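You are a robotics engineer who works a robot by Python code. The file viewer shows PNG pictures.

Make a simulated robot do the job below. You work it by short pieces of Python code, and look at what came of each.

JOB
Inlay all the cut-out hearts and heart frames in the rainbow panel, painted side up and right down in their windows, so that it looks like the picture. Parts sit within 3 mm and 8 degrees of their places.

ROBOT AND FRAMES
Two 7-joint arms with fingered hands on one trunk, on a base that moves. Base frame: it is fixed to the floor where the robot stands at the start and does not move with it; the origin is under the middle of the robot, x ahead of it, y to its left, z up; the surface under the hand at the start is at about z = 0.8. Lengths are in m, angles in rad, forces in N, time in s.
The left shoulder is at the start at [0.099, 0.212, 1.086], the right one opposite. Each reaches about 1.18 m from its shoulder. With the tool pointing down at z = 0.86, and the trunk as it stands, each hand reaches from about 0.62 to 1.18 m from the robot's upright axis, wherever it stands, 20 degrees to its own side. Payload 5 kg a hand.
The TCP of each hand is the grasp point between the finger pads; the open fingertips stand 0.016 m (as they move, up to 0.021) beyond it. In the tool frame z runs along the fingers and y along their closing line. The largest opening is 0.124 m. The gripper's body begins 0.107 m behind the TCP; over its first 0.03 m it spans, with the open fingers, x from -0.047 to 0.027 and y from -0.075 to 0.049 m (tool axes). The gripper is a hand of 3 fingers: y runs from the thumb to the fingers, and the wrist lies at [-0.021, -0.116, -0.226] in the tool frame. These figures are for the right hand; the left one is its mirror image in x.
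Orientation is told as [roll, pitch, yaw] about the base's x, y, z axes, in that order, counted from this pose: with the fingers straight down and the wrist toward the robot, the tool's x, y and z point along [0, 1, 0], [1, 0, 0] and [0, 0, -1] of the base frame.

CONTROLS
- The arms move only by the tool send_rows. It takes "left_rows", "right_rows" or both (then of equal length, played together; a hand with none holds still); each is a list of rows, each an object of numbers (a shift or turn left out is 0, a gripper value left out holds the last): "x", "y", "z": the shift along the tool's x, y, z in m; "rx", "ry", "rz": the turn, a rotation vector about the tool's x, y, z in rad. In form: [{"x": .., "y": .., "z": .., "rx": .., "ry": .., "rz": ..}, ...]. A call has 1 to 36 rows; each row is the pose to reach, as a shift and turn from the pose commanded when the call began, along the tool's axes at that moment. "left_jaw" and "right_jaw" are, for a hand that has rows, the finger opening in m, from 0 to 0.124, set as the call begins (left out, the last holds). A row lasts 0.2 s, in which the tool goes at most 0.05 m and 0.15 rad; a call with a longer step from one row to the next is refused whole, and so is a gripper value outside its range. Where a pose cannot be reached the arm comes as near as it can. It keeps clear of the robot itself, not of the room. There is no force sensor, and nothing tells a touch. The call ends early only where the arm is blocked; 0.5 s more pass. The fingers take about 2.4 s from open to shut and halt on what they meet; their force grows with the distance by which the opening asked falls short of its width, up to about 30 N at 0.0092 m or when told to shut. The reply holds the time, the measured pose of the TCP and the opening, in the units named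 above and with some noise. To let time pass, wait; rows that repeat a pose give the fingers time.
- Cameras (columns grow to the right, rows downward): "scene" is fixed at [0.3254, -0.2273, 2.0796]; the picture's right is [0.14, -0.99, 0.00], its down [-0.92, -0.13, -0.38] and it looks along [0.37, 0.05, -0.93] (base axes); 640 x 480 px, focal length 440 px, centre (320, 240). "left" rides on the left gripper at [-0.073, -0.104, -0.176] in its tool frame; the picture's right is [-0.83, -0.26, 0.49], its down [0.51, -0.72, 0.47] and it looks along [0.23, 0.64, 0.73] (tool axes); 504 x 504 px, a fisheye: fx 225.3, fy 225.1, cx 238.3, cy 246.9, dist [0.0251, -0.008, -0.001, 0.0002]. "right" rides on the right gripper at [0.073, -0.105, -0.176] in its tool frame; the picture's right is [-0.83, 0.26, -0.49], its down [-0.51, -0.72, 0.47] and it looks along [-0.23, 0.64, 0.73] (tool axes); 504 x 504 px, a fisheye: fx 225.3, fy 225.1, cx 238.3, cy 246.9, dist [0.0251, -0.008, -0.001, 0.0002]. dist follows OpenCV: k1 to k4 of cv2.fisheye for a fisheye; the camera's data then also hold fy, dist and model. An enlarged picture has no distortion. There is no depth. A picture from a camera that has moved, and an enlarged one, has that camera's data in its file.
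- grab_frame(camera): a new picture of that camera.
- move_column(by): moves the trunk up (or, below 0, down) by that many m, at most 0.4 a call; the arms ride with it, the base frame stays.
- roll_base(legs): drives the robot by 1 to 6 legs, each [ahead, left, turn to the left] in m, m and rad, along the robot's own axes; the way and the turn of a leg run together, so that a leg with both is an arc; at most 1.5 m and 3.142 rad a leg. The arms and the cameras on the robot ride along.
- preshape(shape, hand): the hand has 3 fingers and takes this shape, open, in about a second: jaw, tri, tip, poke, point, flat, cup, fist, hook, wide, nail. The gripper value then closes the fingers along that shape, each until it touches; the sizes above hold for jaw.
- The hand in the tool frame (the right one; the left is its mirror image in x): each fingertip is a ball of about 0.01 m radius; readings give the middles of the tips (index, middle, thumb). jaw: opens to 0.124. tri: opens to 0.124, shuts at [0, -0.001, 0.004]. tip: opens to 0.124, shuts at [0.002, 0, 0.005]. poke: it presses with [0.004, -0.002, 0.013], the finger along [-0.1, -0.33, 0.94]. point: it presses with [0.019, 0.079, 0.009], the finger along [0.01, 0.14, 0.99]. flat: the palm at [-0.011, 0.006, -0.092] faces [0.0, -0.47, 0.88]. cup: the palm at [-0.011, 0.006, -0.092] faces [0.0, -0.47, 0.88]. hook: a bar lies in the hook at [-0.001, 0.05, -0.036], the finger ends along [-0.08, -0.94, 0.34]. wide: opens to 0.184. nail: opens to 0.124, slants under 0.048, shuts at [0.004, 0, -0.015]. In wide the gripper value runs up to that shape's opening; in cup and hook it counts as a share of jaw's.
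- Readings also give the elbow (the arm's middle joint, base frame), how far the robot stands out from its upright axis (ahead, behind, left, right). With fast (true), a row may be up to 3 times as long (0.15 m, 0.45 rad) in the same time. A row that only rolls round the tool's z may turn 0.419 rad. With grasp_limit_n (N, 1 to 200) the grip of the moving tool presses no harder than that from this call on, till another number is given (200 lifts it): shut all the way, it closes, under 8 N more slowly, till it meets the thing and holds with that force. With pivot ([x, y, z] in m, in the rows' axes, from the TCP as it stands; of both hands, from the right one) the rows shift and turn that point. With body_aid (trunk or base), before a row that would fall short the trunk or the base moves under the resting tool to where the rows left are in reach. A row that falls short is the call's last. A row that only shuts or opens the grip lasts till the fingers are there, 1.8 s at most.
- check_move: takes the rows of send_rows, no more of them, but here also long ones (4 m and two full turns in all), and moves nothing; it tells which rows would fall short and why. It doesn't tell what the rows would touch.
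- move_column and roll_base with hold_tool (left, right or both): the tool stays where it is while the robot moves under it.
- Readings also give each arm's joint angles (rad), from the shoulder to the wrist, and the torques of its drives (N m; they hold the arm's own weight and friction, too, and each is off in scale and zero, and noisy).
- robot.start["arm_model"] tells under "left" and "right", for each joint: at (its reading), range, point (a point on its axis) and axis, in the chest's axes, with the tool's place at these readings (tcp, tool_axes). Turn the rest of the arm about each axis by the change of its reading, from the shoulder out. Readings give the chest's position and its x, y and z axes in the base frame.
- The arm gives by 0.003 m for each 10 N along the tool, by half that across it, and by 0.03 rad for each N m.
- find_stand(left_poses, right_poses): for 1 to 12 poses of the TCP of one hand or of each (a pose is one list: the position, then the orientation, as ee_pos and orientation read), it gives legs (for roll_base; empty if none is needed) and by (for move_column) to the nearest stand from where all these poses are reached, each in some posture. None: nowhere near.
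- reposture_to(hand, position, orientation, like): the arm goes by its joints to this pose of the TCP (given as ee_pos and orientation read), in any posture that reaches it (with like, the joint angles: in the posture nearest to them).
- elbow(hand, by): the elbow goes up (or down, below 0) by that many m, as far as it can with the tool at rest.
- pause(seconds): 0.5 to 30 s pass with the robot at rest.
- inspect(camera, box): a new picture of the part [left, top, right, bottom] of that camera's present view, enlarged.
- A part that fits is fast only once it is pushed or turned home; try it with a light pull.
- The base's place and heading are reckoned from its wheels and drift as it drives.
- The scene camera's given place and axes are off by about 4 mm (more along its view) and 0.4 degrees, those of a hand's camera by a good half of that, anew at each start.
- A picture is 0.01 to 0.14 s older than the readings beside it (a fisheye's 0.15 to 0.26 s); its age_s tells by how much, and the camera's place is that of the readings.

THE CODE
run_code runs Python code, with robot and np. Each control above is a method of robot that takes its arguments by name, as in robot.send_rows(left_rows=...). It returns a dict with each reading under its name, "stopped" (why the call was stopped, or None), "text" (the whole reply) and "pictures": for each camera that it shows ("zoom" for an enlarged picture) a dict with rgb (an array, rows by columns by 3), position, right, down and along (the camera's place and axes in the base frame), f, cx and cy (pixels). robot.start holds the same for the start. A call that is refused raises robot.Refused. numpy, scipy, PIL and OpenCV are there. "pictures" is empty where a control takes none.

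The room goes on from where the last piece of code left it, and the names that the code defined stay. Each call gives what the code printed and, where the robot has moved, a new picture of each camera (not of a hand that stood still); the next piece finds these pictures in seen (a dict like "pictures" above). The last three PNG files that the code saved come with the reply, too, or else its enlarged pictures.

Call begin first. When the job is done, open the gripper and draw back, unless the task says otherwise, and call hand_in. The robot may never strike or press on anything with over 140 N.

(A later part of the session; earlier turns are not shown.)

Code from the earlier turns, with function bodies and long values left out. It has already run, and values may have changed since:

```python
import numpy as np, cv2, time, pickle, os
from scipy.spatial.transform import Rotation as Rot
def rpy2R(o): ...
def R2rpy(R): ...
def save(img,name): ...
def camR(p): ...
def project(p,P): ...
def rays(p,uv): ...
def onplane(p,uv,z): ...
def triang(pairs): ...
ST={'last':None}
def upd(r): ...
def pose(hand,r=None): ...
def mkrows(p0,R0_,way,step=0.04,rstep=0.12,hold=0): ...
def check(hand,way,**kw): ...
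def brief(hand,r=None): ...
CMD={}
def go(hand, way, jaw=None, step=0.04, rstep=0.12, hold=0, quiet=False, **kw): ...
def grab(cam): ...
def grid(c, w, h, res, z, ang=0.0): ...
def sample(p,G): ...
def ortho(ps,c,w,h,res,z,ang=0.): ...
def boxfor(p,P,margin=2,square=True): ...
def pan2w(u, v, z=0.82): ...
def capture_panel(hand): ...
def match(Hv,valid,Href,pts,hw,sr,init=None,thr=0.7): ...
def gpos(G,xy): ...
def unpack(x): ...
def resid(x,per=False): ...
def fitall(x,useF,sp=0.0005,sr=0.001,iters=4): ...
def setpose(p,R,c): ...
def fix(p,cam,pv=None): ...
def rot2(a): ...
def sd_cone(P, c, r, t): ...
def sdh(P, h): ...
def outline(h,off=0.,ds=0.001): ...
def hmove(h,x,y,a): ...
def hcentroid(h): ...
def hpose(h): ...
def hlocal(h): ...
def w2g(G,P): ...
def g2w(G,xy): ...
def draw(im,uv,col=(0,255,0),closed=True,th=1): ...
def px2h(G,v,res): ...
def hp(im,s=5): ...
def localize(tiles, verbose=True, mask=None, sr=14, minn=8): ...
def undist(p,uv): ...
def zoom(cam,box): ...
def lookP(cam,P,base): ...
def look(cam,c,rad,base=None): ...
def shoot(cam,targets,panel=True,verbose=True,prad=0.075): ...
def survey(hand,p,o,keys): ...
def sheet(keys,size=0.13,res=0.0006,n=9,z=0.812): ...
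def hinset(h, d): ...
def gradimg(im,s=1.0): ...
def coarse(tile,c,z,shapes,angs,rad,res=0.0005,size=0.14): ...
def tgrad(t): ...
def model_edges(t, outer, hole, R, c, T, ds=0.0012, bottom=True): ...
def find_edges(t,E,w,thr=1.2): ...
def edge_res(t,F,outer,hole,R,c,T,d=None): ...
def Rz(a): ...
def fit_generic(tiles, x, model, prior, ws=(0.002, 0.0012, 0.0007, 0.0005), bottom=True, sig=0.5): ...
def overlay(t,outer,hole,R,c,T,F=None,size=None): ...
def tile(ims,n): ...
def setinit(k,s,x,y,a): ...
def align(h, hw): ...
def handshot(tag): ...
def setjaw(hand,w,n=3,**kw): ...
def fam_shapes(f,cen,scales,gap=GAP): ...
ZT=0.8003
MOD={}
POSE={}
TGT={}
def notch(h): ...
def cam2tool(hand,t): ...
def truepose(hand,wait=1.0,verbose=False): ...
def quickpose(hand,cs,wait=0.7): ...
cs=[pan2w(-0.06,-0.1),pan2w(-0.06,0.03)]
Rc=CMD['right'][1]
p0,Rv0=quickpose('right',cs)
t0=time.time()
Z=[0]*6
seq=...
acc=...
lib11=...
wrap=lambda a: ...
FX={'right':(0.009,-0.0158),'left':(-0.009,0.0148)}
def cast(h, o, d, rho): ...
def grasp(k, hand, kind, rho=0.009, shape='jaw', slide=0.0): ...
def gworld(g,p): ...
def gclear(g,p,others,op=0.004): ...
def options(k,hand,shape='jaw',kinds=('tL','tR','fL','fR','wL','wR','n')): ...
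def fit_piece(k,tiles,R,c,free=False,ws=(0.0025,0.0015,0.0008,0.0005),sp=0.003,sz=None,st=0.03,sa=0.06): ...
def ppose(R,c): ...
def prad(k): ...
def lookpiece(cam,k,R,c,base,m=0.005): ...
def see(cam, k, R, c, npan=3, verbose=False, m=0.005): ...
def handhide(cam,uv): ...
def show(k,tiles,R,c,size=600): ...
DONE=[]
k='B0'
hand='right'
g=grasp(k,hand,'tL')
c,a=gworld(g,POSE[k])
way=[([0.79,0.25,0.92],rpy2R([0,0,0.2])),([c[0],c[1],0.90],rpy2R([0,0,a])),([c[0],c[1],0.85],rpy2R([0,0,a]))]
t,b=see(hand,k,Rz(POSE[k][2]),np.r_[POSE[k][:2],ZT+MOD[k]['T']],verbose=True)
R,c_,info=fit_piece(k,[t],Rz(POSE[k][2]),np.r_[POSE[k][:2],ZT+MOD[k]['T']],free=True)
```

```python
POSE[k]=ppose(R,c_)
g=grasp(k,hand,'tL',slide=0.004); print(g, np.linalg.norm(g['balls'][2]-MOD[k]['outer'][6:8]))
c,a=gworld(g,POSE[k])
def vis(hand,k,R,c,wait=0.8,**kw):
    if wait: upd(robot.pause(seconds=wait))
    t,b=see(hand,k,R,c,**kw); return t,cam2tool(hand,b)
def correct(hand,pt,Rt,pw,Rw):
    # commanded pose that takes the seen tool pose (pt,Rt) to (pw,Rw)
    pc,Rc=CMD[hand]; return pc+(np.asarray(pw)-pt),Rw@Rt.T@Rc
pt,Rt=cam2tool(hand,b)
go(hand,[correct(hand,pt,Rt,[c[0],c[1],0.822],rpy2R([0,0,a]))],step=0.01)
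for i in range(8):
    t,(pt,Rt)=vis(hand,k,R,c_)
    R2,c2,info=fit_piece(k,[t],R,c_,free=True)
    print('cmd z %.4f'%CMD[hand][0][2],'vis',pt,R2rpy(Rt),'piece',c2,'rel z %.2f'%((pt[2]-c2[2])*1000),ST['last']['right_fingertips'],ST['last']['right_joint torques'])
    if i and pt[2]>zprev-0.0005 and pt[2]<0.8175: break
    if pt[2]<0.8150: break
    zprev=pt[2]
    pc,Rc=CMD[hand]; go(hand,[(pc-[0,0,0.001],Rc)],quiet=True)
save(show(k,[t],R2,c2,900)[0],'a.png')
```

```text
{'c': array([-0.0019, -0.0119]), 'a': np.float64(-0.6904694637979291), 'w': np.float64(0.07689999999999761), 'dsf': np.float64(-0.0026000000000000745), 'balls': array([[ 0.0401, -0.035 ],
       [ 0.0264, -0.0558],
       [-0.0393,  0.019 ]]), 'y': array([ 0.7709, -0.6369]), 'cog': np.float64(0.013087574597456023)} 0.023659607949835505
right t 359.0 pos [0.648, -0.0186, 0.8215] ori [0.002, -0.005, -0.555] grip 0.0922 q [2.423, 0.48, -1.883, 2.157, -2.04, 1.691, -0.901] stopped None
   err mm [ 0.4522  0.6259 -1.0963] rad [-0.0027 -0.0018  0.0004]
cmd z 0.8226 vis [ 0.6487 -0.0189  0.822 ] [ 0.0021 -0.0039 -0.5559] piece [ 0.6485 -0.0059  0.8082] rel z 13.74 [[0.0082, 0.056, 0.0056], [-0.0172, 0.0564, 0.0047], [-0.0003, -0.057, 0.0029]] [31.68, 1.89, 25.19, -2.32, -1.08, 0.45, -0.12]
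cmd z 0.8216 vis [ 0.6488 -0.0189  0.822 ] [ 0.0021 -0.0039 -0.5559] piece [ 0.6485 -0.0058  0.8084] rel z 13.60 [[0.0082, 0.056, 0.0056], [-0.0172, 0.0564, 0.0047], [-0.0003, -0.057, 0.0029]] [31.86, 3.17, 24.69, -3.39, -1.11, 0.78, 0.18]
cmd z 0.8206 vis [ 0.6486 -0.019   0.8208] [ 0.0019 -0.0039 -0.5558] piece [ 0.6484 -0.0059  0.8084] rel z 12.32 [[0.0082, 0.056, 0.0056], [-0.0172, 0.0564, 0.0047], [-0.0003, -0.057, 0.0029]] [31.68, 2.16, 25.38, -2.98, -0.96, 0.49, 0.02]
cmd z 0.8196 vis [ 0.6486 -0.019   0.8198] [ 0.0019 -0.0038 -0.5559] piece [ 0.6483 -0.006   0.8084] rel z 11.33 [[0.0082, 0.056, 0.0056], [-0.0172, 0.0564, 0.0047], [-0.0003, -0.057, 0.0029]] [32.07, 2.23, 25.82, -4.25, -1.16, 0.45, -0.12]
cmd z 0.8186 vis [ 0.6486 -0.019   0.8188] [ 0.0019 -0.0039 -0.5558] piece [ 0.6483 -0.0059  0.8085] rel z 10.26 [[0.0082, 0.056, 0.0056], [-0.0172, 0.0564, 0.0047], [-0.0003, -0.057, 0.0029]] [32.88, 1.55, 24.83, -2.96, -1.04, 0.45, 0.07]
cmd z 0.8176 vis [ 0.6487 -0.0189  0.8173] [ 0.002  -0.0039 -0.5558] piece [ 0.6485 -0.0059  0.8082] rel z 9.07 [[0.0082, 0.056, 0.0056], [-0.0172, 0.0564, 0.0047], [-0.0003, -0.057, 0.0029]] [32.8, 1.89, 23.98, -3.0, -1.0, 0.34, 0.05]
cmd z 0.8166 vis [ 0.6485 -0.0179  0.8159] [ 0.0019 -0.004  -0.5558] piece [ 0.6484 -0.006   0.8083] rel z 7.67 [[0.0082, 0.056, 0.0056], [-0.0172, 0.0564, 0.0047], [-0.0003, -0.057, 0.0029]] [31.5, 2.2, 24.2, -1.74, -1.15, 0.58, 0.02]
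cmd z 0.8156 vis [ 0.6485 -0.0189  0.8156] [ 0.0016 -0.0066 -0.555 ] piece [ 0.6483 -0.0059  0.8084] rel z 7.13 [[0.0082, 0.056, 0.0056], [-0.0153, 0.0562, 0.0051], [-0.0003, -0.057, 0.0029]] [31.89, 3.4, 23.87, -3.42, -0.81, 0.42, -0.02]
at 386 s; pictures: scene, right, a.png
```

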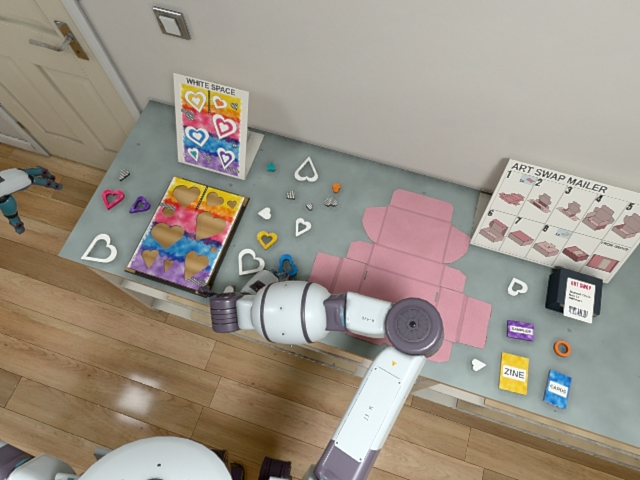

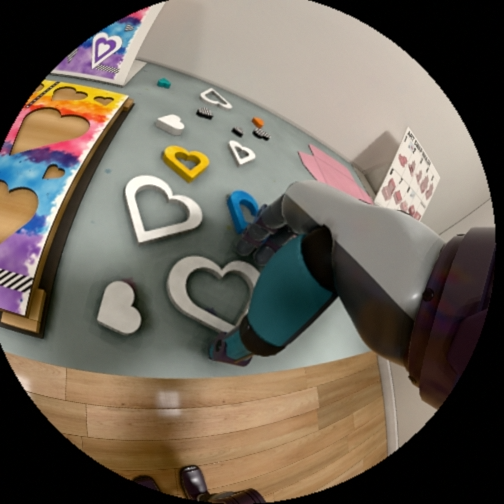

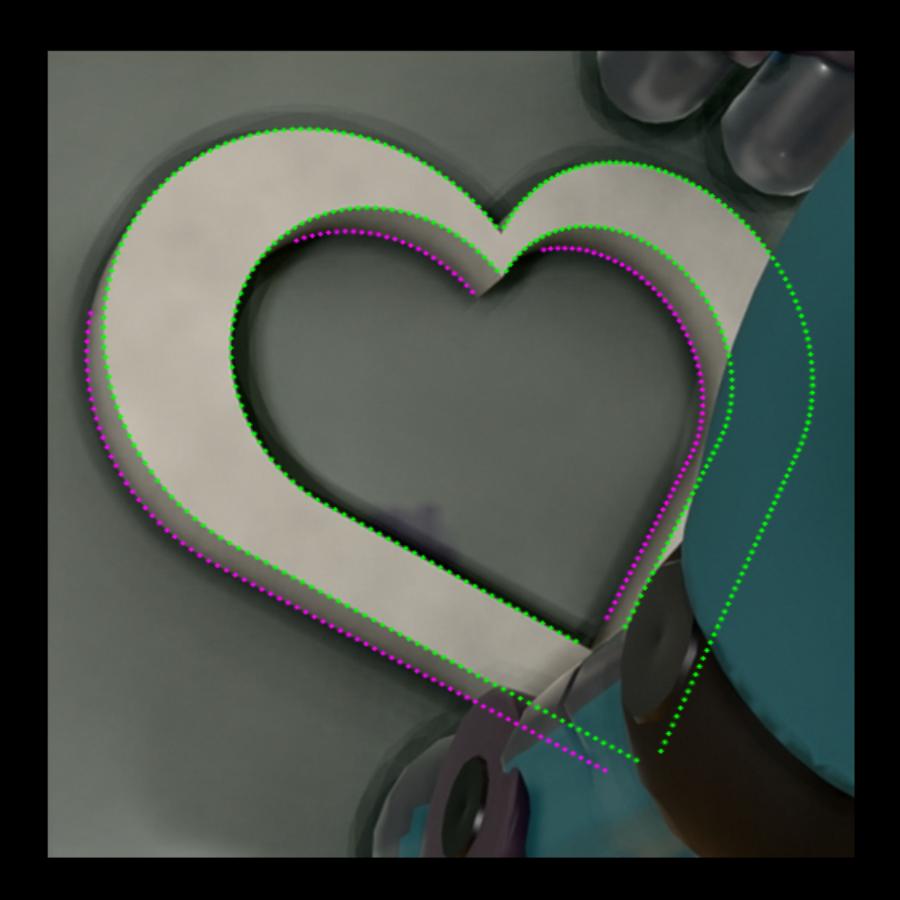

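```python
def Rgrip(a,tilt=-0.017): return rpy2R([0,0,a])@Rot.from_rotvec([tilt,0,0]).as_matrix()
pc,Rc=CMD[hand]; go(hand,[(pc+[0,0,0.003],Rc)],quiet=True)
t,(pt,Rt)=vis(hand,k,R,c_)
go(hand,[correct(hand,pt,Rt,[c[0],c[1],0.8170],Rgrip(a))],quiet=True)
t,(pt,Rt)=vis(hand,k,R,c_); print('before closing',pt,R2rpy(Rt),'want',c,a)
r=upd(robot.send_rows(right_rows=[{}]*8,right_jaw=0.0,grasp_limit_n=4)); brief(hand)
t,(pt,Rt)=vis(hand,k,R,c_); R2,c2,info=fit_piece(k,[t],R,c_,free=True)
print('closed',pt,R2rpy(Rt),'piece',c2,Rot.from_matrix(R2).as_rotvec(),ST['last']['right_grip_width'],ST['last']['right_fingertips'])
ims=show(k,[t],R2,c2,700)
HOLD=(Rt.T@R2,Rt.T@(c2-pt))
pc,Rc=CMD[hand]; go(hand,[(pc+[0,0,0.012],Rc)],step=0.004,quiet=True)
upd(robot.pause(seconds=0.8)); pt,Rt=pose(hand)
t,(pt,Rt)=vis(hand,k,Rt@HOLD[0],pt+Rt@HOLD[1],m=0.01); R3,c3,info=fit_piece(k,[t],Rt@HOLD[0],pt+Rt@HOLD[1],free=True)
print('lifted',pt,R2rpy(Rt),'piece',c3,Rot.from_matrix(R3).as_rotvec(),info['inl'],ST['last']['right_grip_width'],ST['last']['right_fingertips'])
print(HOLD[1],Rt.T@(c3-pt))
save(np.hstack(ims+show(k,[t],R3,c3,700)),'a.png')
```

```text
before closing [ 0.6485 -0.018   0.8178] [ 0.0008 -0.0161 -0.5558] want [ 0.6481 -0.018 ] -0.5554343512367264
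right t 398.3 pos [0.6486, -0.0168, 0.8193] ori [0.002, -0.017, -0.555] grip 0.0664 q [2.419, 0.471, -1.888, 2.159, -2.054, 1.698, -0.89] stopped None
closed [ 0.6485 -0.0177  0.8198] [ 0.0017 -0.0174 -0.5556] piece [ 0.6488 -0.0064  0.8083] [-0.0009  0.0015  0.1373] 0.0663 [[0.0094, 0.0415, 0.0056], [-0.0157, 0.0436, 0.004], [-0.0002, -0.0442, 0.0026]]
lifted [ 0.6479 -0.018   0.8298] [ 0.0009 -0.0164 -0.5559] piece [ 0.648  -0.0069  0.8153] [-0.0396  0.01    0.1165] 0.314878892733564 0.0022 [[0.0081, 0.0054, 0.0054], [-0.0149, 0.0132, 0.0048], [0.0004, -0.0139, 0.004]]
[ 0.0097 -0.0059  0.0114] [ 0.0095 -0.006   0.0144]
at 405 s; pictures: scene, right, a.png
```

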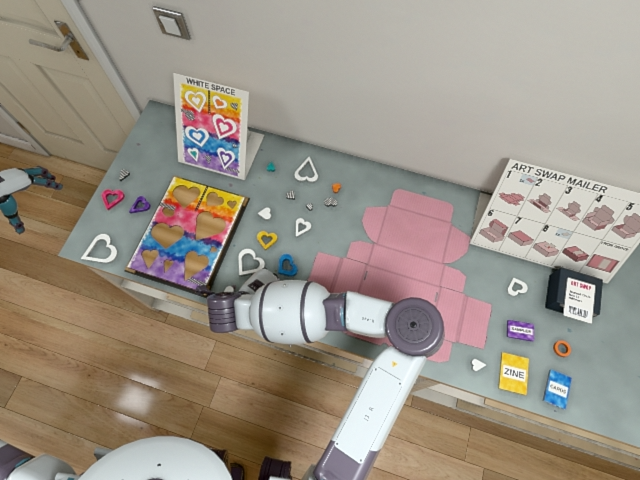

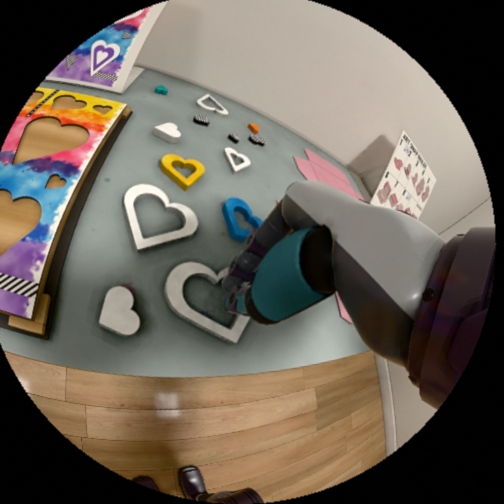

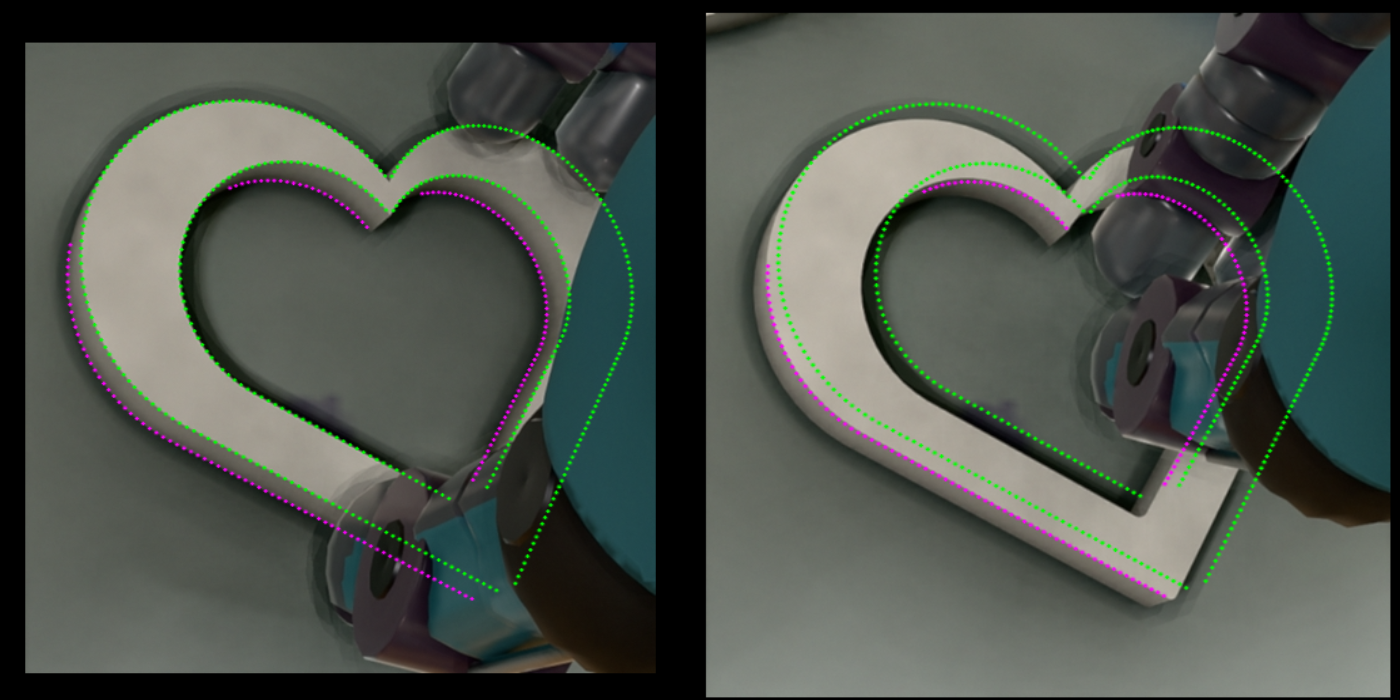

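```python
pc,Rc=CMD[hand]; go(hand,[(pc+[0,0,0.01],Rc)],quiet=True)
setjaw(hand,g['w']+0.012,10); brief(hand)
t,(pt,Rt)=vis(hand,k,R,c_); R,c_,info=fit_piece(k,[t],R,c_,free=True); POSE[k]=ppose(R,c_); print(POSE[k],c_)
c,a=gworld(g,POSE[k])
go(hand,[correct(hand,pt,Rt,[c[0],c[1],0.8170],Rgrip(a))],quiet=True,step=0.008)
t,(pt,Rt)=vis(hand,k,R,c_); print(pt)
go(hand,[correct(hand,pt,Rt,[c[0],c[1],0.8150],Rgrip(a))],quiet=True,step=0.008)
t,(pt,Rt)=vis(hand,k,R,c_); print('before closing',pt,R2rpy(Rt),'want',c,a,ST['last']['right_grip_width'],ST['last']['right_fingertips'])
ims=show(k,[t],R,c_,700)
r=upd(robot.send_rows(right_rows=[{}]*4,right_jaw=0.0,grasp_limit_n=3)); brief(hand)
for i in range(2):
    t,(pt,Rt)=vis(hand,k,R,c_); R2,c2,info=fit_piece(k,[t],R,c_,free=True)
    print('closed',pt,R2rpy(Rt),'piece',c2,Rot.from_matrix(R2).as_rotvec(),ST['last']['right_grip_width'],ST['last']['right_fingertips'])
save(np.hstack(ims+show(k,[t],R2,c2,700)),'a.png')
```

```text
right t 410.9 pos [0.6477, -0.0172, 0.838] ori [0.001, -0.015, -0.555] grip 0.0873 q [2.452, 0.475, -1.881, 2.162, -2.018, 1.696, -0.901] stopped None
[ 0.6479 -0.0064  0.1231] [ 0.6479 -0.0064  0.8086]
[ 0.6468 -0.0183  0.8165]
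before closing [ 0.6468 -0.0183  0.8156] [ 0.0004 -0.0151 -0.5644] want [ 0.6475 -0.0185] -0.5673456902392986 0.0874 [[0.0083, 0.0531, 0.0042], [-0.0163, 0.054, 0.0054], [-0.0005, -0.0561, 0.0026]]
right t 423.4 pos [0.6452, -0.0179, 0.8164] ori [0.0, -0.014, -0.562] grip 0.0733 q [2.419, 0.466, -1.902, 2.159, -2.051, 1.691, -0.874] stopped None
closed [ 0.6466 -0.0181  0.8162] [ 0.0006 -0.0144 -0.5642] piece [ 0.6472 -0.0054  0.8085] [-0.0005  0.0024  0.108 ] 0.0733 [[0.0075, 0.0462, 0.0052], [-0.0161, 0.0471, 0.0048], [0.0002, -0.0481, 0.0031]]
closed [ 0.6466 -0.0181  0.8162] [ 0.0006 -0.0144 -0.5642] piece [ 0.6472 -0.0054  0.8085] [-0.0003  0.0025  0.1077] 0.0733 [[0.0075, 0.0462, 0.0052], [-0.0161, 0.0471, 0.0048], [0.0002, -0.0481, 0.0031]]
at 428 s; pictures: scene, right, a.png
```

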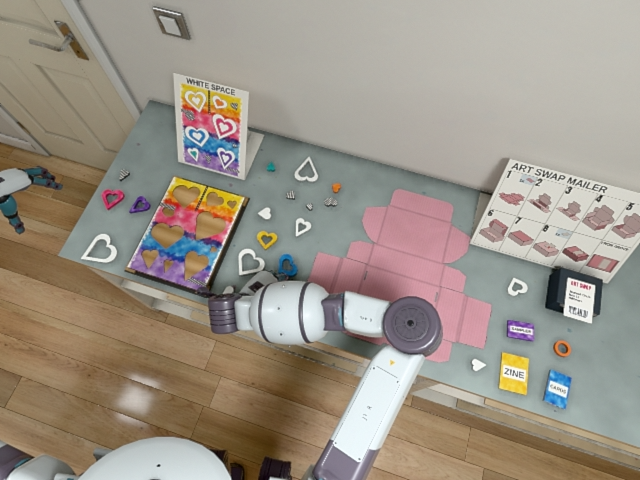

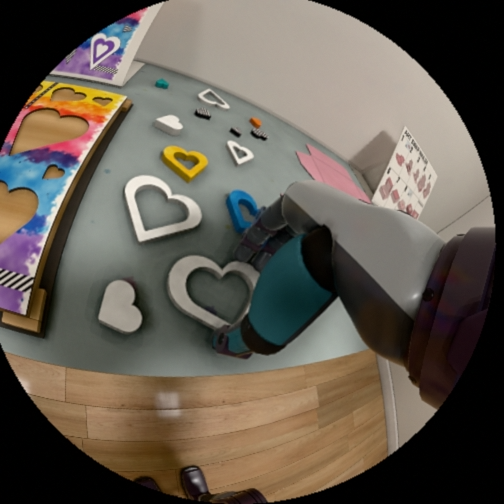

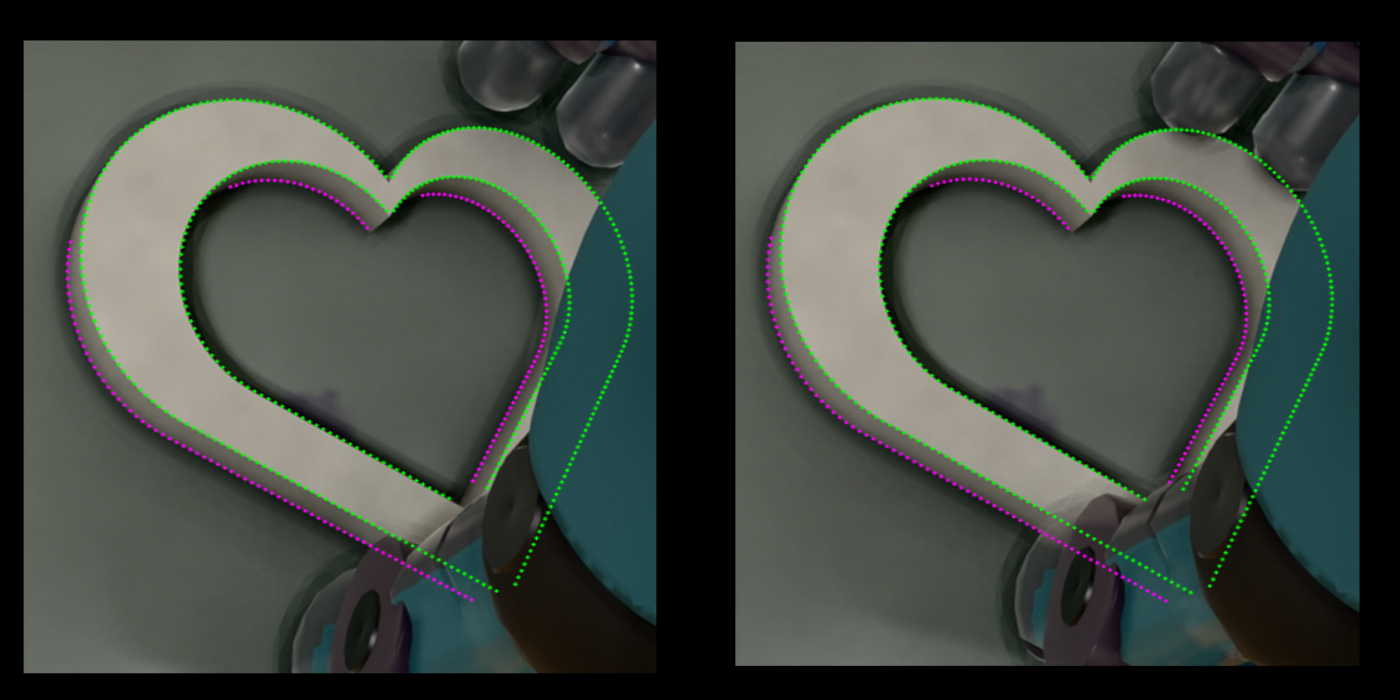

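```python
HOLD=(Rt.T@R2,Rt.T@(c2-pt)); print(HOLD[1],Rot.from_matrix(HOLD[0]).as_rotvec())
pc,Rc=CMD[hand]; go(hand,[(pc+[0,0,0.012],Rc)],step=0.004,quiet=True)
ims=[]
for i in range(3):
    upd(robot.pause(seconds=1.5)); pt,Rt=pose(hand)
    t,(pt,Rt)=vis(hand,k,Rt@HOLD[0],pt+Rt@HOLD[1],m=0.01,wait=0); R3,c3,info=fit_piece(k,[t],Rt@HOLD[0],pt+Rt@HOLD[1],free=True)
    print(ST['last']['time_s'],'lifted',pt,R2rpy(Rt),'piece',c3,Rot.from_matrix(R3).as_rotvec(),'inl %.2f'%info['inl'],ST['last']['right_grip_width'],ST['last']['right_fingertips'],'in hand',Rt.T@(c3-pt))
    ims+=show(k,[t],R3,c3,600)
save(np.hstack(ims),'a.png')
```

```text
[ 0.0111 -0.0064  0.0076] [-2.8173 -1.359  -0.0144]
432.4 lifted [ 0.6481 -0.0192  0.8278] [ 0.0003 -0.0156 -0.5643] piece [ 0.6501 -0.0079  0.8151] [-0.0275  0.0073  0.1094] inl 0.28 0.0159 [[0.0078, 0.0126, 0.0047], [-0.0141, 0.0163, 0.0048], [-0.0002, -0.0229, 0.0047]] in hand [ 0.0106 -0.0046  0.0126]
436.4 lifted [ 0.6481 -0.0192  0.8277] [ 0.0003 -0.0155 -0.5643] piece [ 0.6501 -0.008   0.8154] [-0.0687  0.0005  0.0955] inl 0.32 0.0001 [[0.0083, 0.0059, 0.005], [-0.0146, 0.0036, 0.0042], [-0.0004, -0.0105, 0.0042]] in hand [ 0.0105 -0.0045  0.0122]
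440.2 lifted [ 0.6481 -0.0192  0.8277] [ 0.0003 -0.0156 -0.5643] piece [ 0.6501 -0.0079  0.8156] [-0.0673  0.0031  0.0949] inl 0.31 0.0001 [[0.0083, 0.0059, 0.005], [-0.0146, 0.0036, 0.0042], [-0.0004, -0.0105, 0.0042]] in hand [ 0.0106 -0.0046  0.0121]
at 441 s; pictures: scene, right, a.png
```

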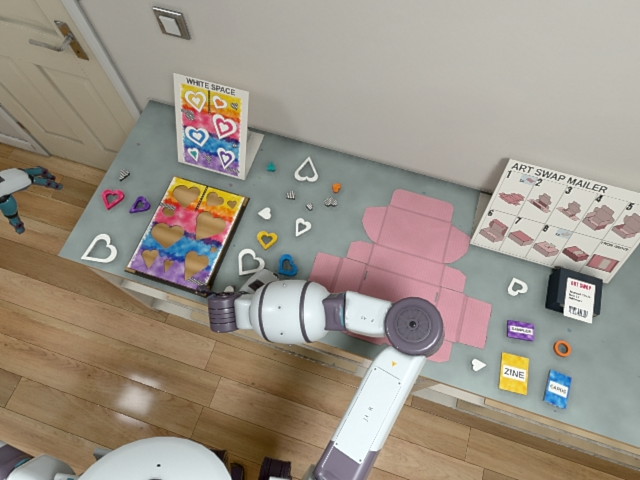

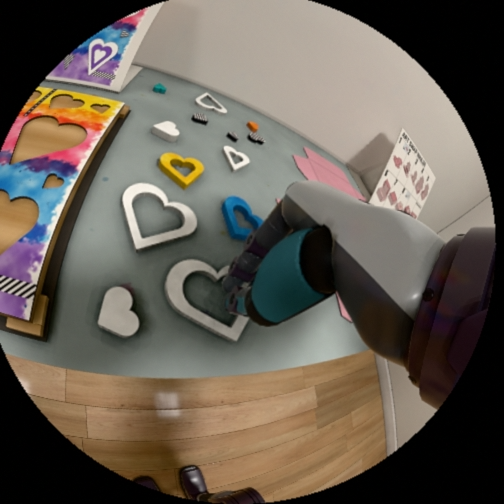

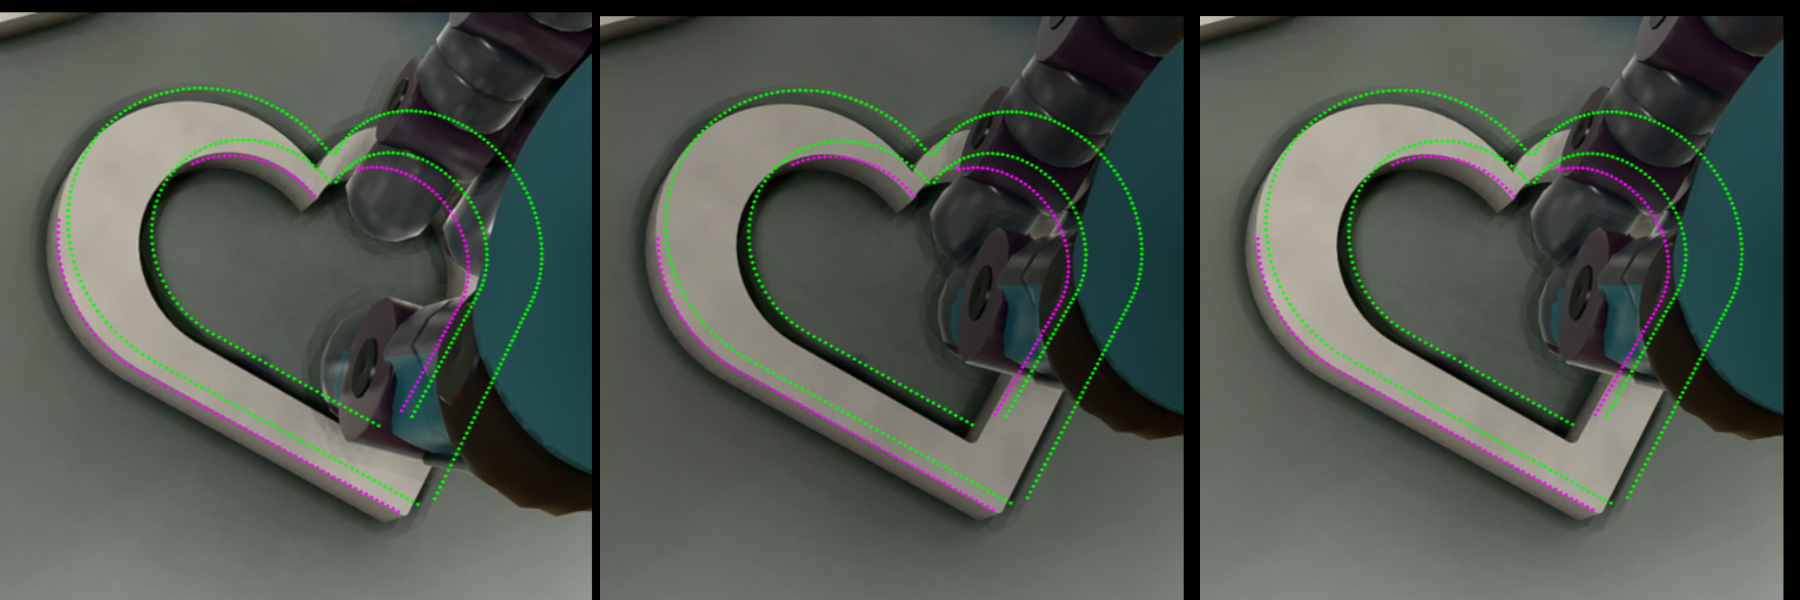

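```python
lib12=r'''
def flat(k): return Rz(POSE[k][2]),np.r_[POSE[k][:2],ZT+MOD[k]['T']]
def refind(k,t,z=None,rad=0.006,da=0.15,p=None):
    p=POSE[k] if p is None else p; m=MOD[k]; z=z or ZT+m['T']
    b=coarse(t,np.r_[p[:2],z],z,[[h for h in (m['outer'],m['hole']) if h is not None]],p[2]+np.arange(-da,da+1e-6,0.025),rad,res=0.0004,size=0.16)[0]
    return Rz(b[4]),np.array([b[2],b[3],z])
'''
open('lib12.py','w').write(lib12); exec(lib12)
pc,Rc=CMD[hand]; go(hand,[(pc+[0,0,0.01],Rc)],quiet=True)
setjaw(hand,g['w']+0.012,10); brief(hand)
t,(pt,Rt)=vis(hand,k,R,c_,m=0.01); R,c_,info=fit_piece(k,[t],*refind(k,t),free=True); POSE[k]=ppose(R,c_); print(POSE[k],c_,info['inl'])
g=grasp(k,hand,'tL',slide=0.002)
c,a=gworld(g,POSE[k])
go(hand,[correct(hand,pt,Rt,[c[0],c[1],0.8170],Rgrip(a))],quiet=True,step=0.008)
t,(pt,Rt)=vis(hand,k,R,c_); print(pt)
go(hand,[correct(hand,pt,Rt,[c[0],c[1],0.8130],Rgrip(a))],quiet=True,step=0.008)
t,(pt,Rt)=vis(hand,k,R,c_); print('before closing',pt,R2rpy(Rt),'want',c,a,ST['last']['right_grip_width'],ST['last']['right_fingertips'])
ims=show(k,[t],R,c_,600)
r=upd(robot.send_rows(right_rows=[{}]*4,right_jaw=0.0,grasp_limit_n=3)); brief(hand)
t,(pt,Rt)=vis(hand,k,R,c_); R2,c2,info=fit_piece(k,[t],R,c_,free=True)
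print('closed',pt,R2rpy(Rt),'piece',c2,Rot.from_matrix(R2).as_rotvec(),ST['last']['right_grip_width'],ST['last']['right_fingertips'])
ims+=show(k,[t],R2,c2,600)
HOLD=(Rt.T@R2,Rt.T@(c2-pt)); print(HOLD[1])
for i in range(4):
    pc,Rc=CMD[hand]; go(hand,[(pc+[0,0,0.002],Rc)],quiet=True)
    t,(pt,Rt)=vis(hand,k,R2,c2,m=0.008,wait=0.5); R2,c2,info=fit_piece(k,[t],R2,c2,free=True)
    print(ST['last']['time_s'],'lifted',pt,R2rpy(Rt),'piece',c2,Rot.from_matrix(R2).as_rotvec(),'inl %.2f'%info['inl'],ST['last']['right_grip_width'],ST['last']['right_fingertips'],'in hand',Rt.T@(c2-pt))
ims+=show(k,[t],R2,c2,600)
save(np.hstack(ims),'a.png')
```

```text
right t 446.4 pos [0.6468, -0.0199, 0.837] ori [0.0, -0.015, -0.562] grip 0.0882 q [2.443, 0.475, -1.878, 2.162, -2.019, 1.705, -0.895] stopped None
[ 0.6499 -0.0072  0.1063] [ 0.6499 -0.0072  0.8086] 0.8541666666666666
[ 0.6482 -0.0204  0.8172]
before closing [ 0.6486 -0.0205  0.8159] [-0.0004 -0.0134 -0.5879] want [ 0.6483 -0.021 ] -0.5843060329387622 0.0906 [[0.0092, 0.0537, 0.0047], [-0.0152, 0.0541, 0.0054], [0.0002, -0.0566, 0.0045]]
right t 459.5 pos [0.6482, -0.0209, 0.8162] ori [-0.001, -0.013, -0.584] grip 0.0743 q [2.412, 0.468, -1.895, 2.15, -2.044, 1.702, -0.867] stopped None
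closed [ 0.648  -0.0201  0.8156] [ 0.     -0.0119 -0.5856] piece [ 0.6493 -0.0064  0.8086] [-0.0055 -0.0388  0.0748] 0.0733 [[0.0087, 0.0426, 0.0047], [-0.0164, 0.0444, 0.0054], [-0.0004, -0.0524, 0.0025]]
[ 0.0122 -0.0066  0.0068]
463.9 lifted [ 0.6488 -0.0208  0.8159] [-0.0022 -0.0162 -0.5848] piece [ 0.6486 -0.0049  0.8085] [0.0001 0.0027 0.0662] inl 0.78 0.0725 [[0.0087, 0.0426, 0.0047], [-0.0164, 0.0444, 0.0054], [0.0007, -0.0508, 0.0028]] in hand [ 0.0131 -0.0091  0.0072]
467.4 lifted [ 0.6489 -0.0209  0.8179] [-0.0029 -0.0224 -0.5854] piece [ 0.6496 -0.0057  0.8083] [0.0004 0.002  0.0613] inl 0.78 0.0693 [[0.0089, 0.0419, 0.0053], [-0.0157, 0.0431, 0.0053], [0.0009, -0.0492, 0.003]] in hand [ 0.0131 -0.008   0.0094]
471.0 lifted [ 0.6482 -0.0208  0.8207] [-0.0024 -0.0197 -0.5854] piece [ 0.6494 -0.0057  0.8085] [-0.0001  0.0026  0.0612] inl 0.75 0.0629 [[0.0084, 0.0383, 0.005], [-0.0158, 0.0408, 0.0049], [-0.0003, -0.0448, 0.0033]] in hand [ 0.0133 -0.0076  0.012 ]
474.6 lifted [ 0.6482 -0.0209  0.8217] [-0.003  -0.0194 -0.5852] piece [ 0.6495 -0.0056  0.8084] [-0.0036 -0.0026  0.0613] inl 0.76 0.0608 [[0.0084, 0.0383, 0.005], [-0.0158, 0.0401, 0.0055], [-0.0002, -0.0435, 0.0035]] in hand [ 0.0135 -0.0076  0.0131]
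at 475 s; pictures: scene, right, a.png
```

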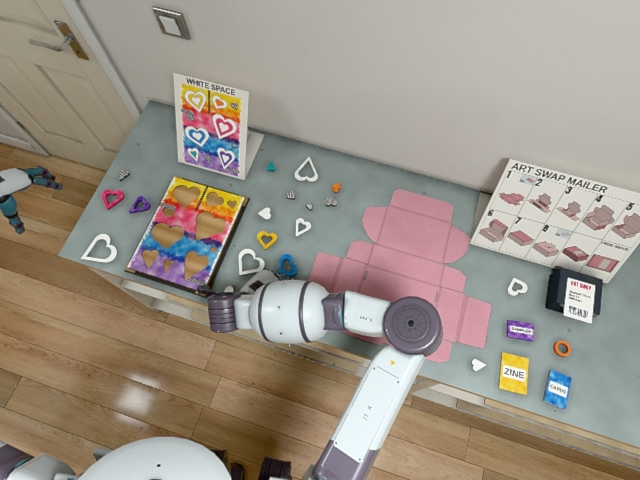

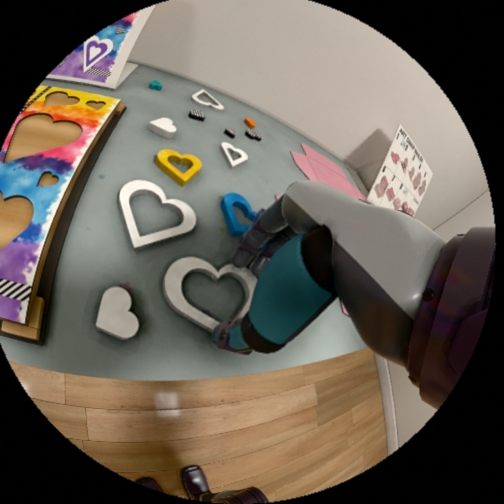

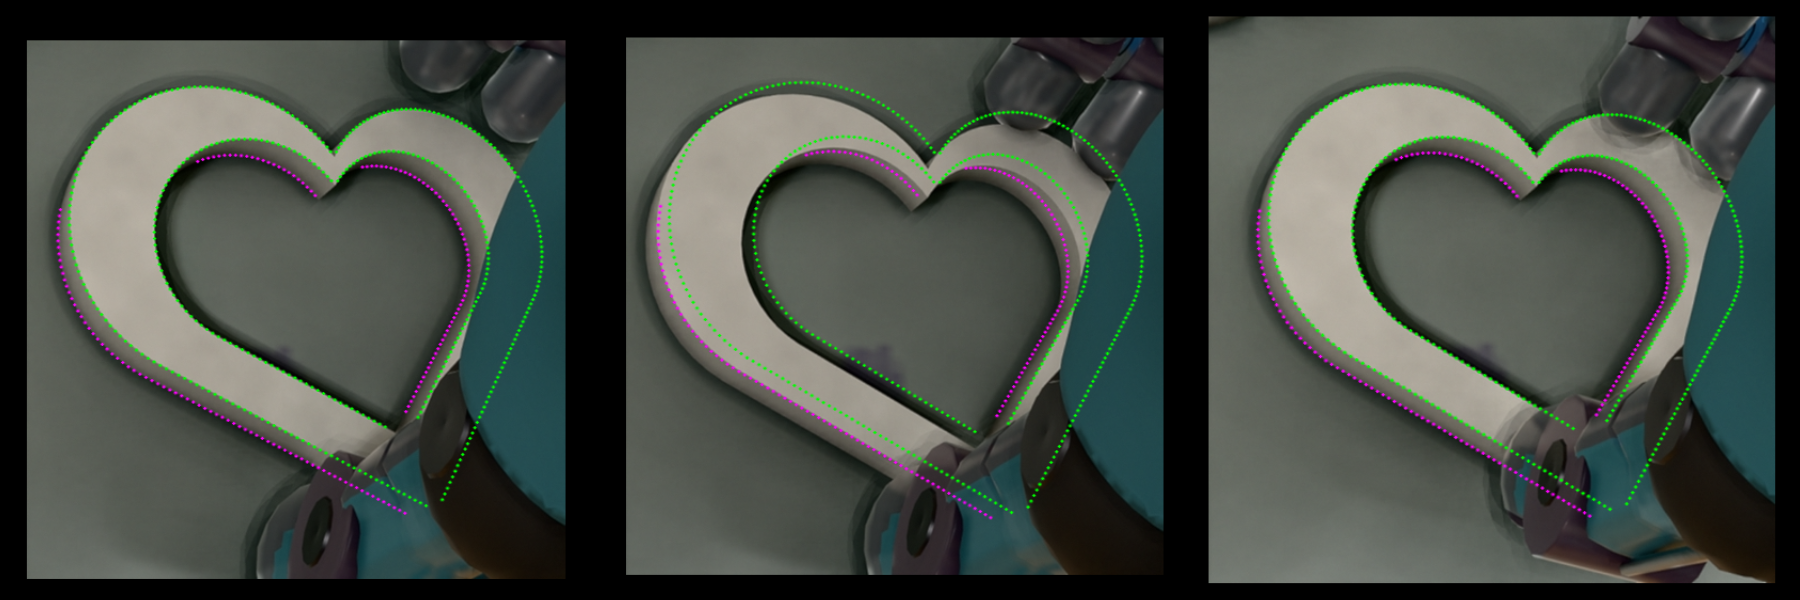

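```python
setjaw(hand,0.09,4)
pc,Rc=CMD[hand]; go(hand,[(pc+[0,0,0.04],Rc)],quiet=True,step=0.015)
t,(pt,Rt)=vis(hand,k,R,c_,m=0.012); R,c_,info=fit_piece(k,[t],*refind(k,t),free=True); POSE[k]=ppose(R,c_); print(POSE[k],c_,info['inl'])
upd(robot.preshape(shape='nail',hand=hand))
for w in (0.046,0.036,0.024,0.012,0.0,0.024):
    setjaw(hand,w,8); upd(robot.pause(seconds=0.5)); print(w,ST['last']['right_grip_width'],ST['last']['right_fingertips'])
def band(k,side,slide=0.,flip=False):
    h,hh=MOD[k]['outer'],MOD[k]['hole']; P,N=outline(h,0,0.002); n=N[0] if side=='L' else N[-1]
    tg=np.array([-n[1],n[0]]); o=tg*(hcentroid(h)[0]@tg+slide)
    do=h[6:8]@n; di=hh[6:8]@n; y=n if flip else -n
    s=np.arange(0,0.1,0.0005); free=s[np.argmax(sdh(o+n*(di-0.001)-s[:,None]*n,hh)>0)]
    return dict(c=o+n*(do+di)/2,a=np.arctan2(y[1],y[0]),w=do-di,y=y,free=free,fromtip=abs((o-hh[6:8])@tg))
for kk in ('B0','Y0','P0','V0'):
    for s in 'LR':
        b_=band(kk,s); print(kk,s,{q:np.round(v,4) for q,v in b_.items()},gworld(b_,POSE[kk])[1],gworld(b_,TGT[kk])[1])
t=zoom('right',[195,235,295,335]); save(cv2.resize(t['rgb'],(900,900)),'a.png')
```

```text
[ 0.6496 -0.0057  0.0624] [ 0.6496 -0.0057  0.8082] 0.9442508710801394
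0.046 0.0469 [[0.0029, 0.0325, -0.0141], [-0.0123, -0.0039, -0.0564], [0.0018, -0.0339, -0.0152]]
0.036 0.0358 [[0.0047, 0.0285, -0.0142], [-0.0123, -0.0039, -0.0564], [0.0027, -0.0284, -0.0175]]
0.024 0.025 [[0.0048, 0.0219, -0.0146], [-0.0136, -0.0053, -0.057], [0.0029, -0.0238, -0.0169]]
0.012 0.0121 [[0.0042, 0.0162, -0.0145], [-0.013, -0.0039, -0.0571], [0.0019, -0.0167, -0.0157]]
0.0 0.0002 [[0.0056, 0.0072, -0.0132], [-0.0131, -0.0036, -0.0635], [0.0035, -0.0095, -0.0161]]
0.024 0.0241 [[0.0052, 0.0219, -0.0134], [-0.0132, -0.0036, -0.0578], [0.002, -0.0235, -0.0172]]
B0 L {'c': array([-0.0204,  0.0196]), 'a': np.float64(-0.7255), 'w': np.float64(0.0094), 'y': array([ 0.7481, -0.6635]), 'free': np.float64(0.0525), 'fromtip': np.float64(0.0251)} -0.6631148379838332 -0.5613480532770625
B0 R {'c': array([-0.0247, -0.0227]), 'a': np.float64(0.6666), 'w': np.float64(0.0113), 'y': array([0.7859, 0.6183]), 'free': np.float64(0.0625), 'fromtip': np.float64(0.0215)} 0.7290687403086826 0.8308355250154538
Y0 L {'c': array([-0.0155,  0.0207]), 'a': np.float64(-0.8034), 'w': np.float64(0.0085), 'y': array([ 0.6943, -0.7197]), 'free': np.float64(0.053), 'fromtip': np.float64(0.0278)} -1.3128137945823484 -0.7198667474706495
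Y0 R {'c': array([-0.0149, -0.0228]), 'a': np.float64(0.8601), 'w': np.float64(0.009), 'y': array([0.6523, 0.7579]), 'free': np.float64(0.0555), 'fromtip': np.float64(0.0272)} 0.35075132784190455 0.9436983749536036
P0 L {'c': array([-0.0137,  0.0282]), 'a': np.float64(-0.9328), 'w': np.float64(0.0103), 'y': array([ 0.5956, -0.8033]), 'free': np.float64(0.0655), 'fromtip': np.float64(0.0371)} -1.84988761078283 -1.3738347452752595
P0 R {'c': array([-0.0138, -0.0252]), 'a': np.float64(0.9008), 'w': np.float64(0.0094), 'y': array([0.621 , 0.7838]), 'free': np.float64(0.063), 'fromtip': np.float64(0.0377)} -0.016355418736588856 0.45969744677098134
V0 L {'c': array([-0.004 ,  0.0215]), 'a': np.float64(-1.0984), 'w': np.float64(0.0069), 'y': array([ 0.455 , -0.8905]), 'free': np.float64(0.051), 'fromtip': np.float64(0.0401)} 2.0803794099237374 -1.3474292581749292
V0 R {'c': array([-0.0056, -0.0237]), 'a': np.float64(1.0327), 'w': np.float64(0.0076), 'y': array([0.5125, 0.8587]), 'free': np.float64(0.0525), 'fromtip': np.float64(0.0402)} -2.071651865879475 0.7837247732014445
at 503 s; pictures: scene, right, a.png
```

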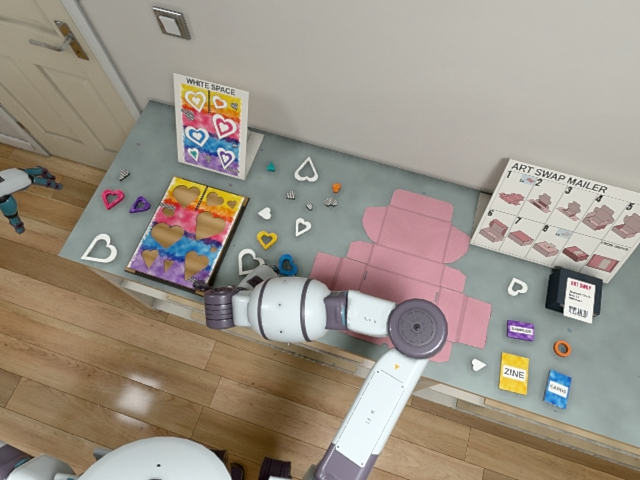

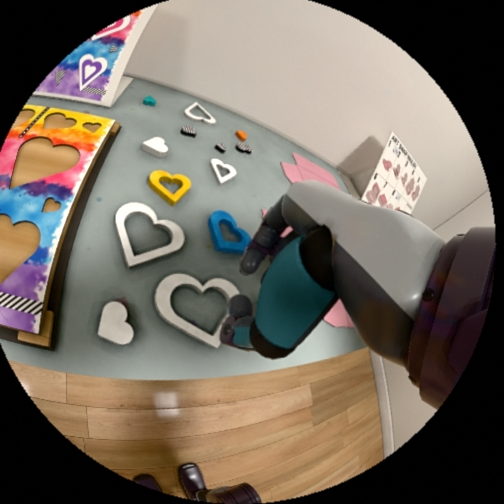

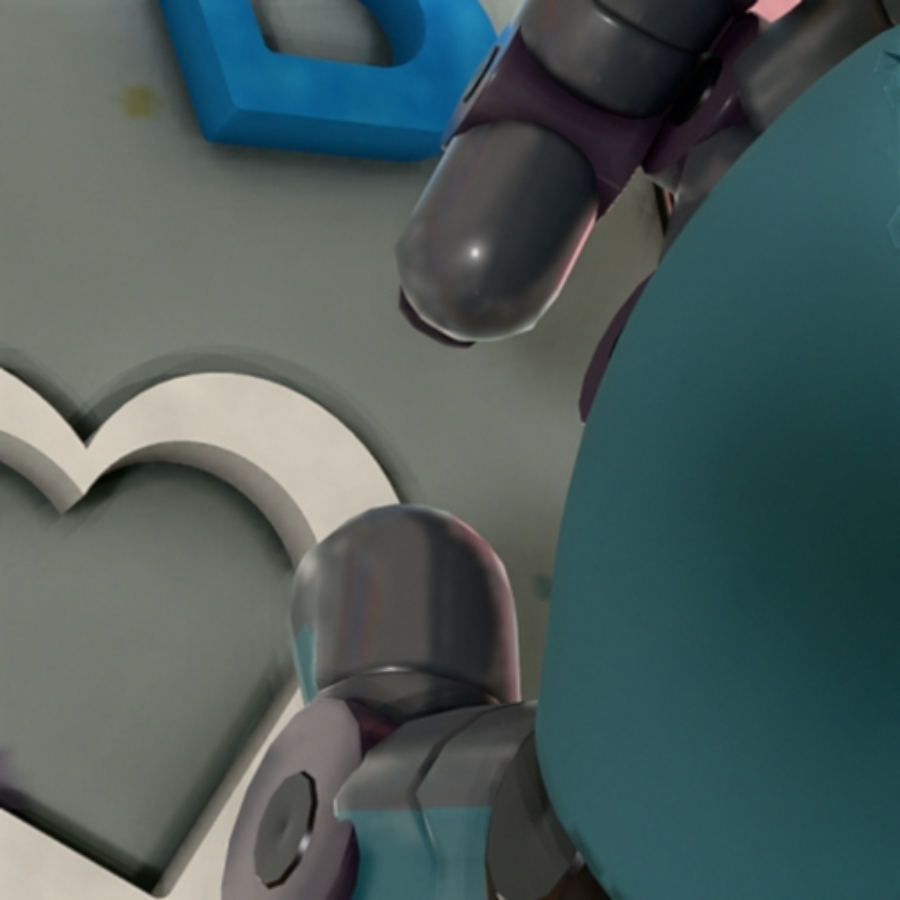

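```python
NC={'right':np.array([0.0037,-0.0005,-0.0055]),'left':np.array([-0.0037,-0.0005,-0.0055])}   # middle of the nail bottoms, tool frame
g=band(k,'L'); c,a=gworld(g,POSE[k]); Rw=Rgrip(a,-0.04)
def nailtcp(hand,c,z,Rw): return np.r_[c[:2],z]-Rw@NC[hand]
t,(pt,Rt)=vis(hand,k,R,c_)
w1=correct(hand,pt,Rt,nailtcp(hand,c,ZT+0.03,Rw),Rw); w2=correct(hand,pt,Rt,nailtcp(hand,c,ZT+0.014,Rw),Rw)
go(hand,[w1,w2],step=0.012)
t,(pt,Rt)=vis(hand,k,R,c_); print(pt+Rt@NC[hand],c)
go(hand,[correct(hand,pt,Rt,nailtcp(hand,c,ZT+0.003,Rw),Rw)],step=0.006,quiet=True)
ims=[]
for i in range(6):
    t,(pt,Rt)=vis(hand,k,R,c_); R2,c2,info=fit_piece(k,[t],R,c_,free=True); n=pt+Rt@NC[hand]
    print('cmd z %.4f'%CMD[hand][0][2],'nails',n,R2rpy(Rt),'piece',c2,ST['last']['right_grip_width'],ST['last']['right_fingertips'])
    if i in(0,5): ims+=show(k,[t],R2,c2,800)
    if i<5: pc,Rc=CMD[hand]; go(hand,[(pc-[0,0,0.001],Rc)],quiet=True)
save(np.hstack(ims),'a.png')
```

```text
right t 510.6 pos [0.6259, 0.0093, 0.8091] ori [0.002, -0.043, -0.664] grip 0.0241 q [2.447, 0.353, -1.939, 2.147, -1.974, 1.742, -0.688] stopped None
   err mm [ 1.2364 -0.0459 -0.1989] rad [-0.002  -0.0006 -0.0022]
[0.628  0.0123 0.8138] [0.628  0.0126]
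cmd z 0.7988 nails [0.627  0.0131 0.8033] [ 0.0029 -0.0412 -0.6641] piece [ 0.6497 -0.0058  0.808 ] 0.0241 [[0.0052, 0.0219, -0.0134], [-0.0132, -0.0036, -0.0578], [0.002, -0.0235, -0.0172]]
cmd z 0.7978 nails [0.627  0.0131 0.8033] [ 0.0028 -0.0412 -0.6642] piece [ 0.6498 -0.0058  0.808 ] 0.0241 [[0.0052, 0.0219, -0.0134], [-0.0132, -0.0036, -0.0578], [0.002, -0.0235, -0.0172]]
cmd z 0.7968 nails [0.6269 0.013  0.8023] [ 0.0027 -0.0411 -0.6642] piece [ 0.6496 -0.0058  0.8082] 0.0241 [[0.0052, 0.0219, -0.0134], [-0.0132, -0.0036, -0.0578], [0.002, -0.0235, -0.0172]]
cmd z 0.7958 nails [0.6269 0.013  0.8009] [ 0.0027 -0.0411 -0.6642] piece [ 0.6495 -0.0057  0.8083] 0.0241 [[0.0052, 0.0219, -0.0134], [-0.0132, -0.0036, -0.0578], [0.002, -0.0235, -0.0172]]
cmd z 0.7948 nails [0.6268 0.0131 0.8007] [ 0.0032 -0.0406 -0.6641] piece [ 0.6495 -0.0056  0.8084] 0.0243 [[0.0052, 0.0219, -0.0134], [-0.0132, -0.0036, -0.0578], [0.002, -0.0235, -0.0172]]
cmd z 0.7938 nails [0.6274 0.013  0.8003] [ 0.0032 -0.0404 -0.6638] piece [ 0.6494 -0.0056  0.8083] 0.0243 [[0.0052, 0.0219, -0.0134], [-0.0132, -0.0036, -0.0578], [0.0029, -0.0237, -0.0172]]
at 534 s; pictures: scene, right, a.png
```

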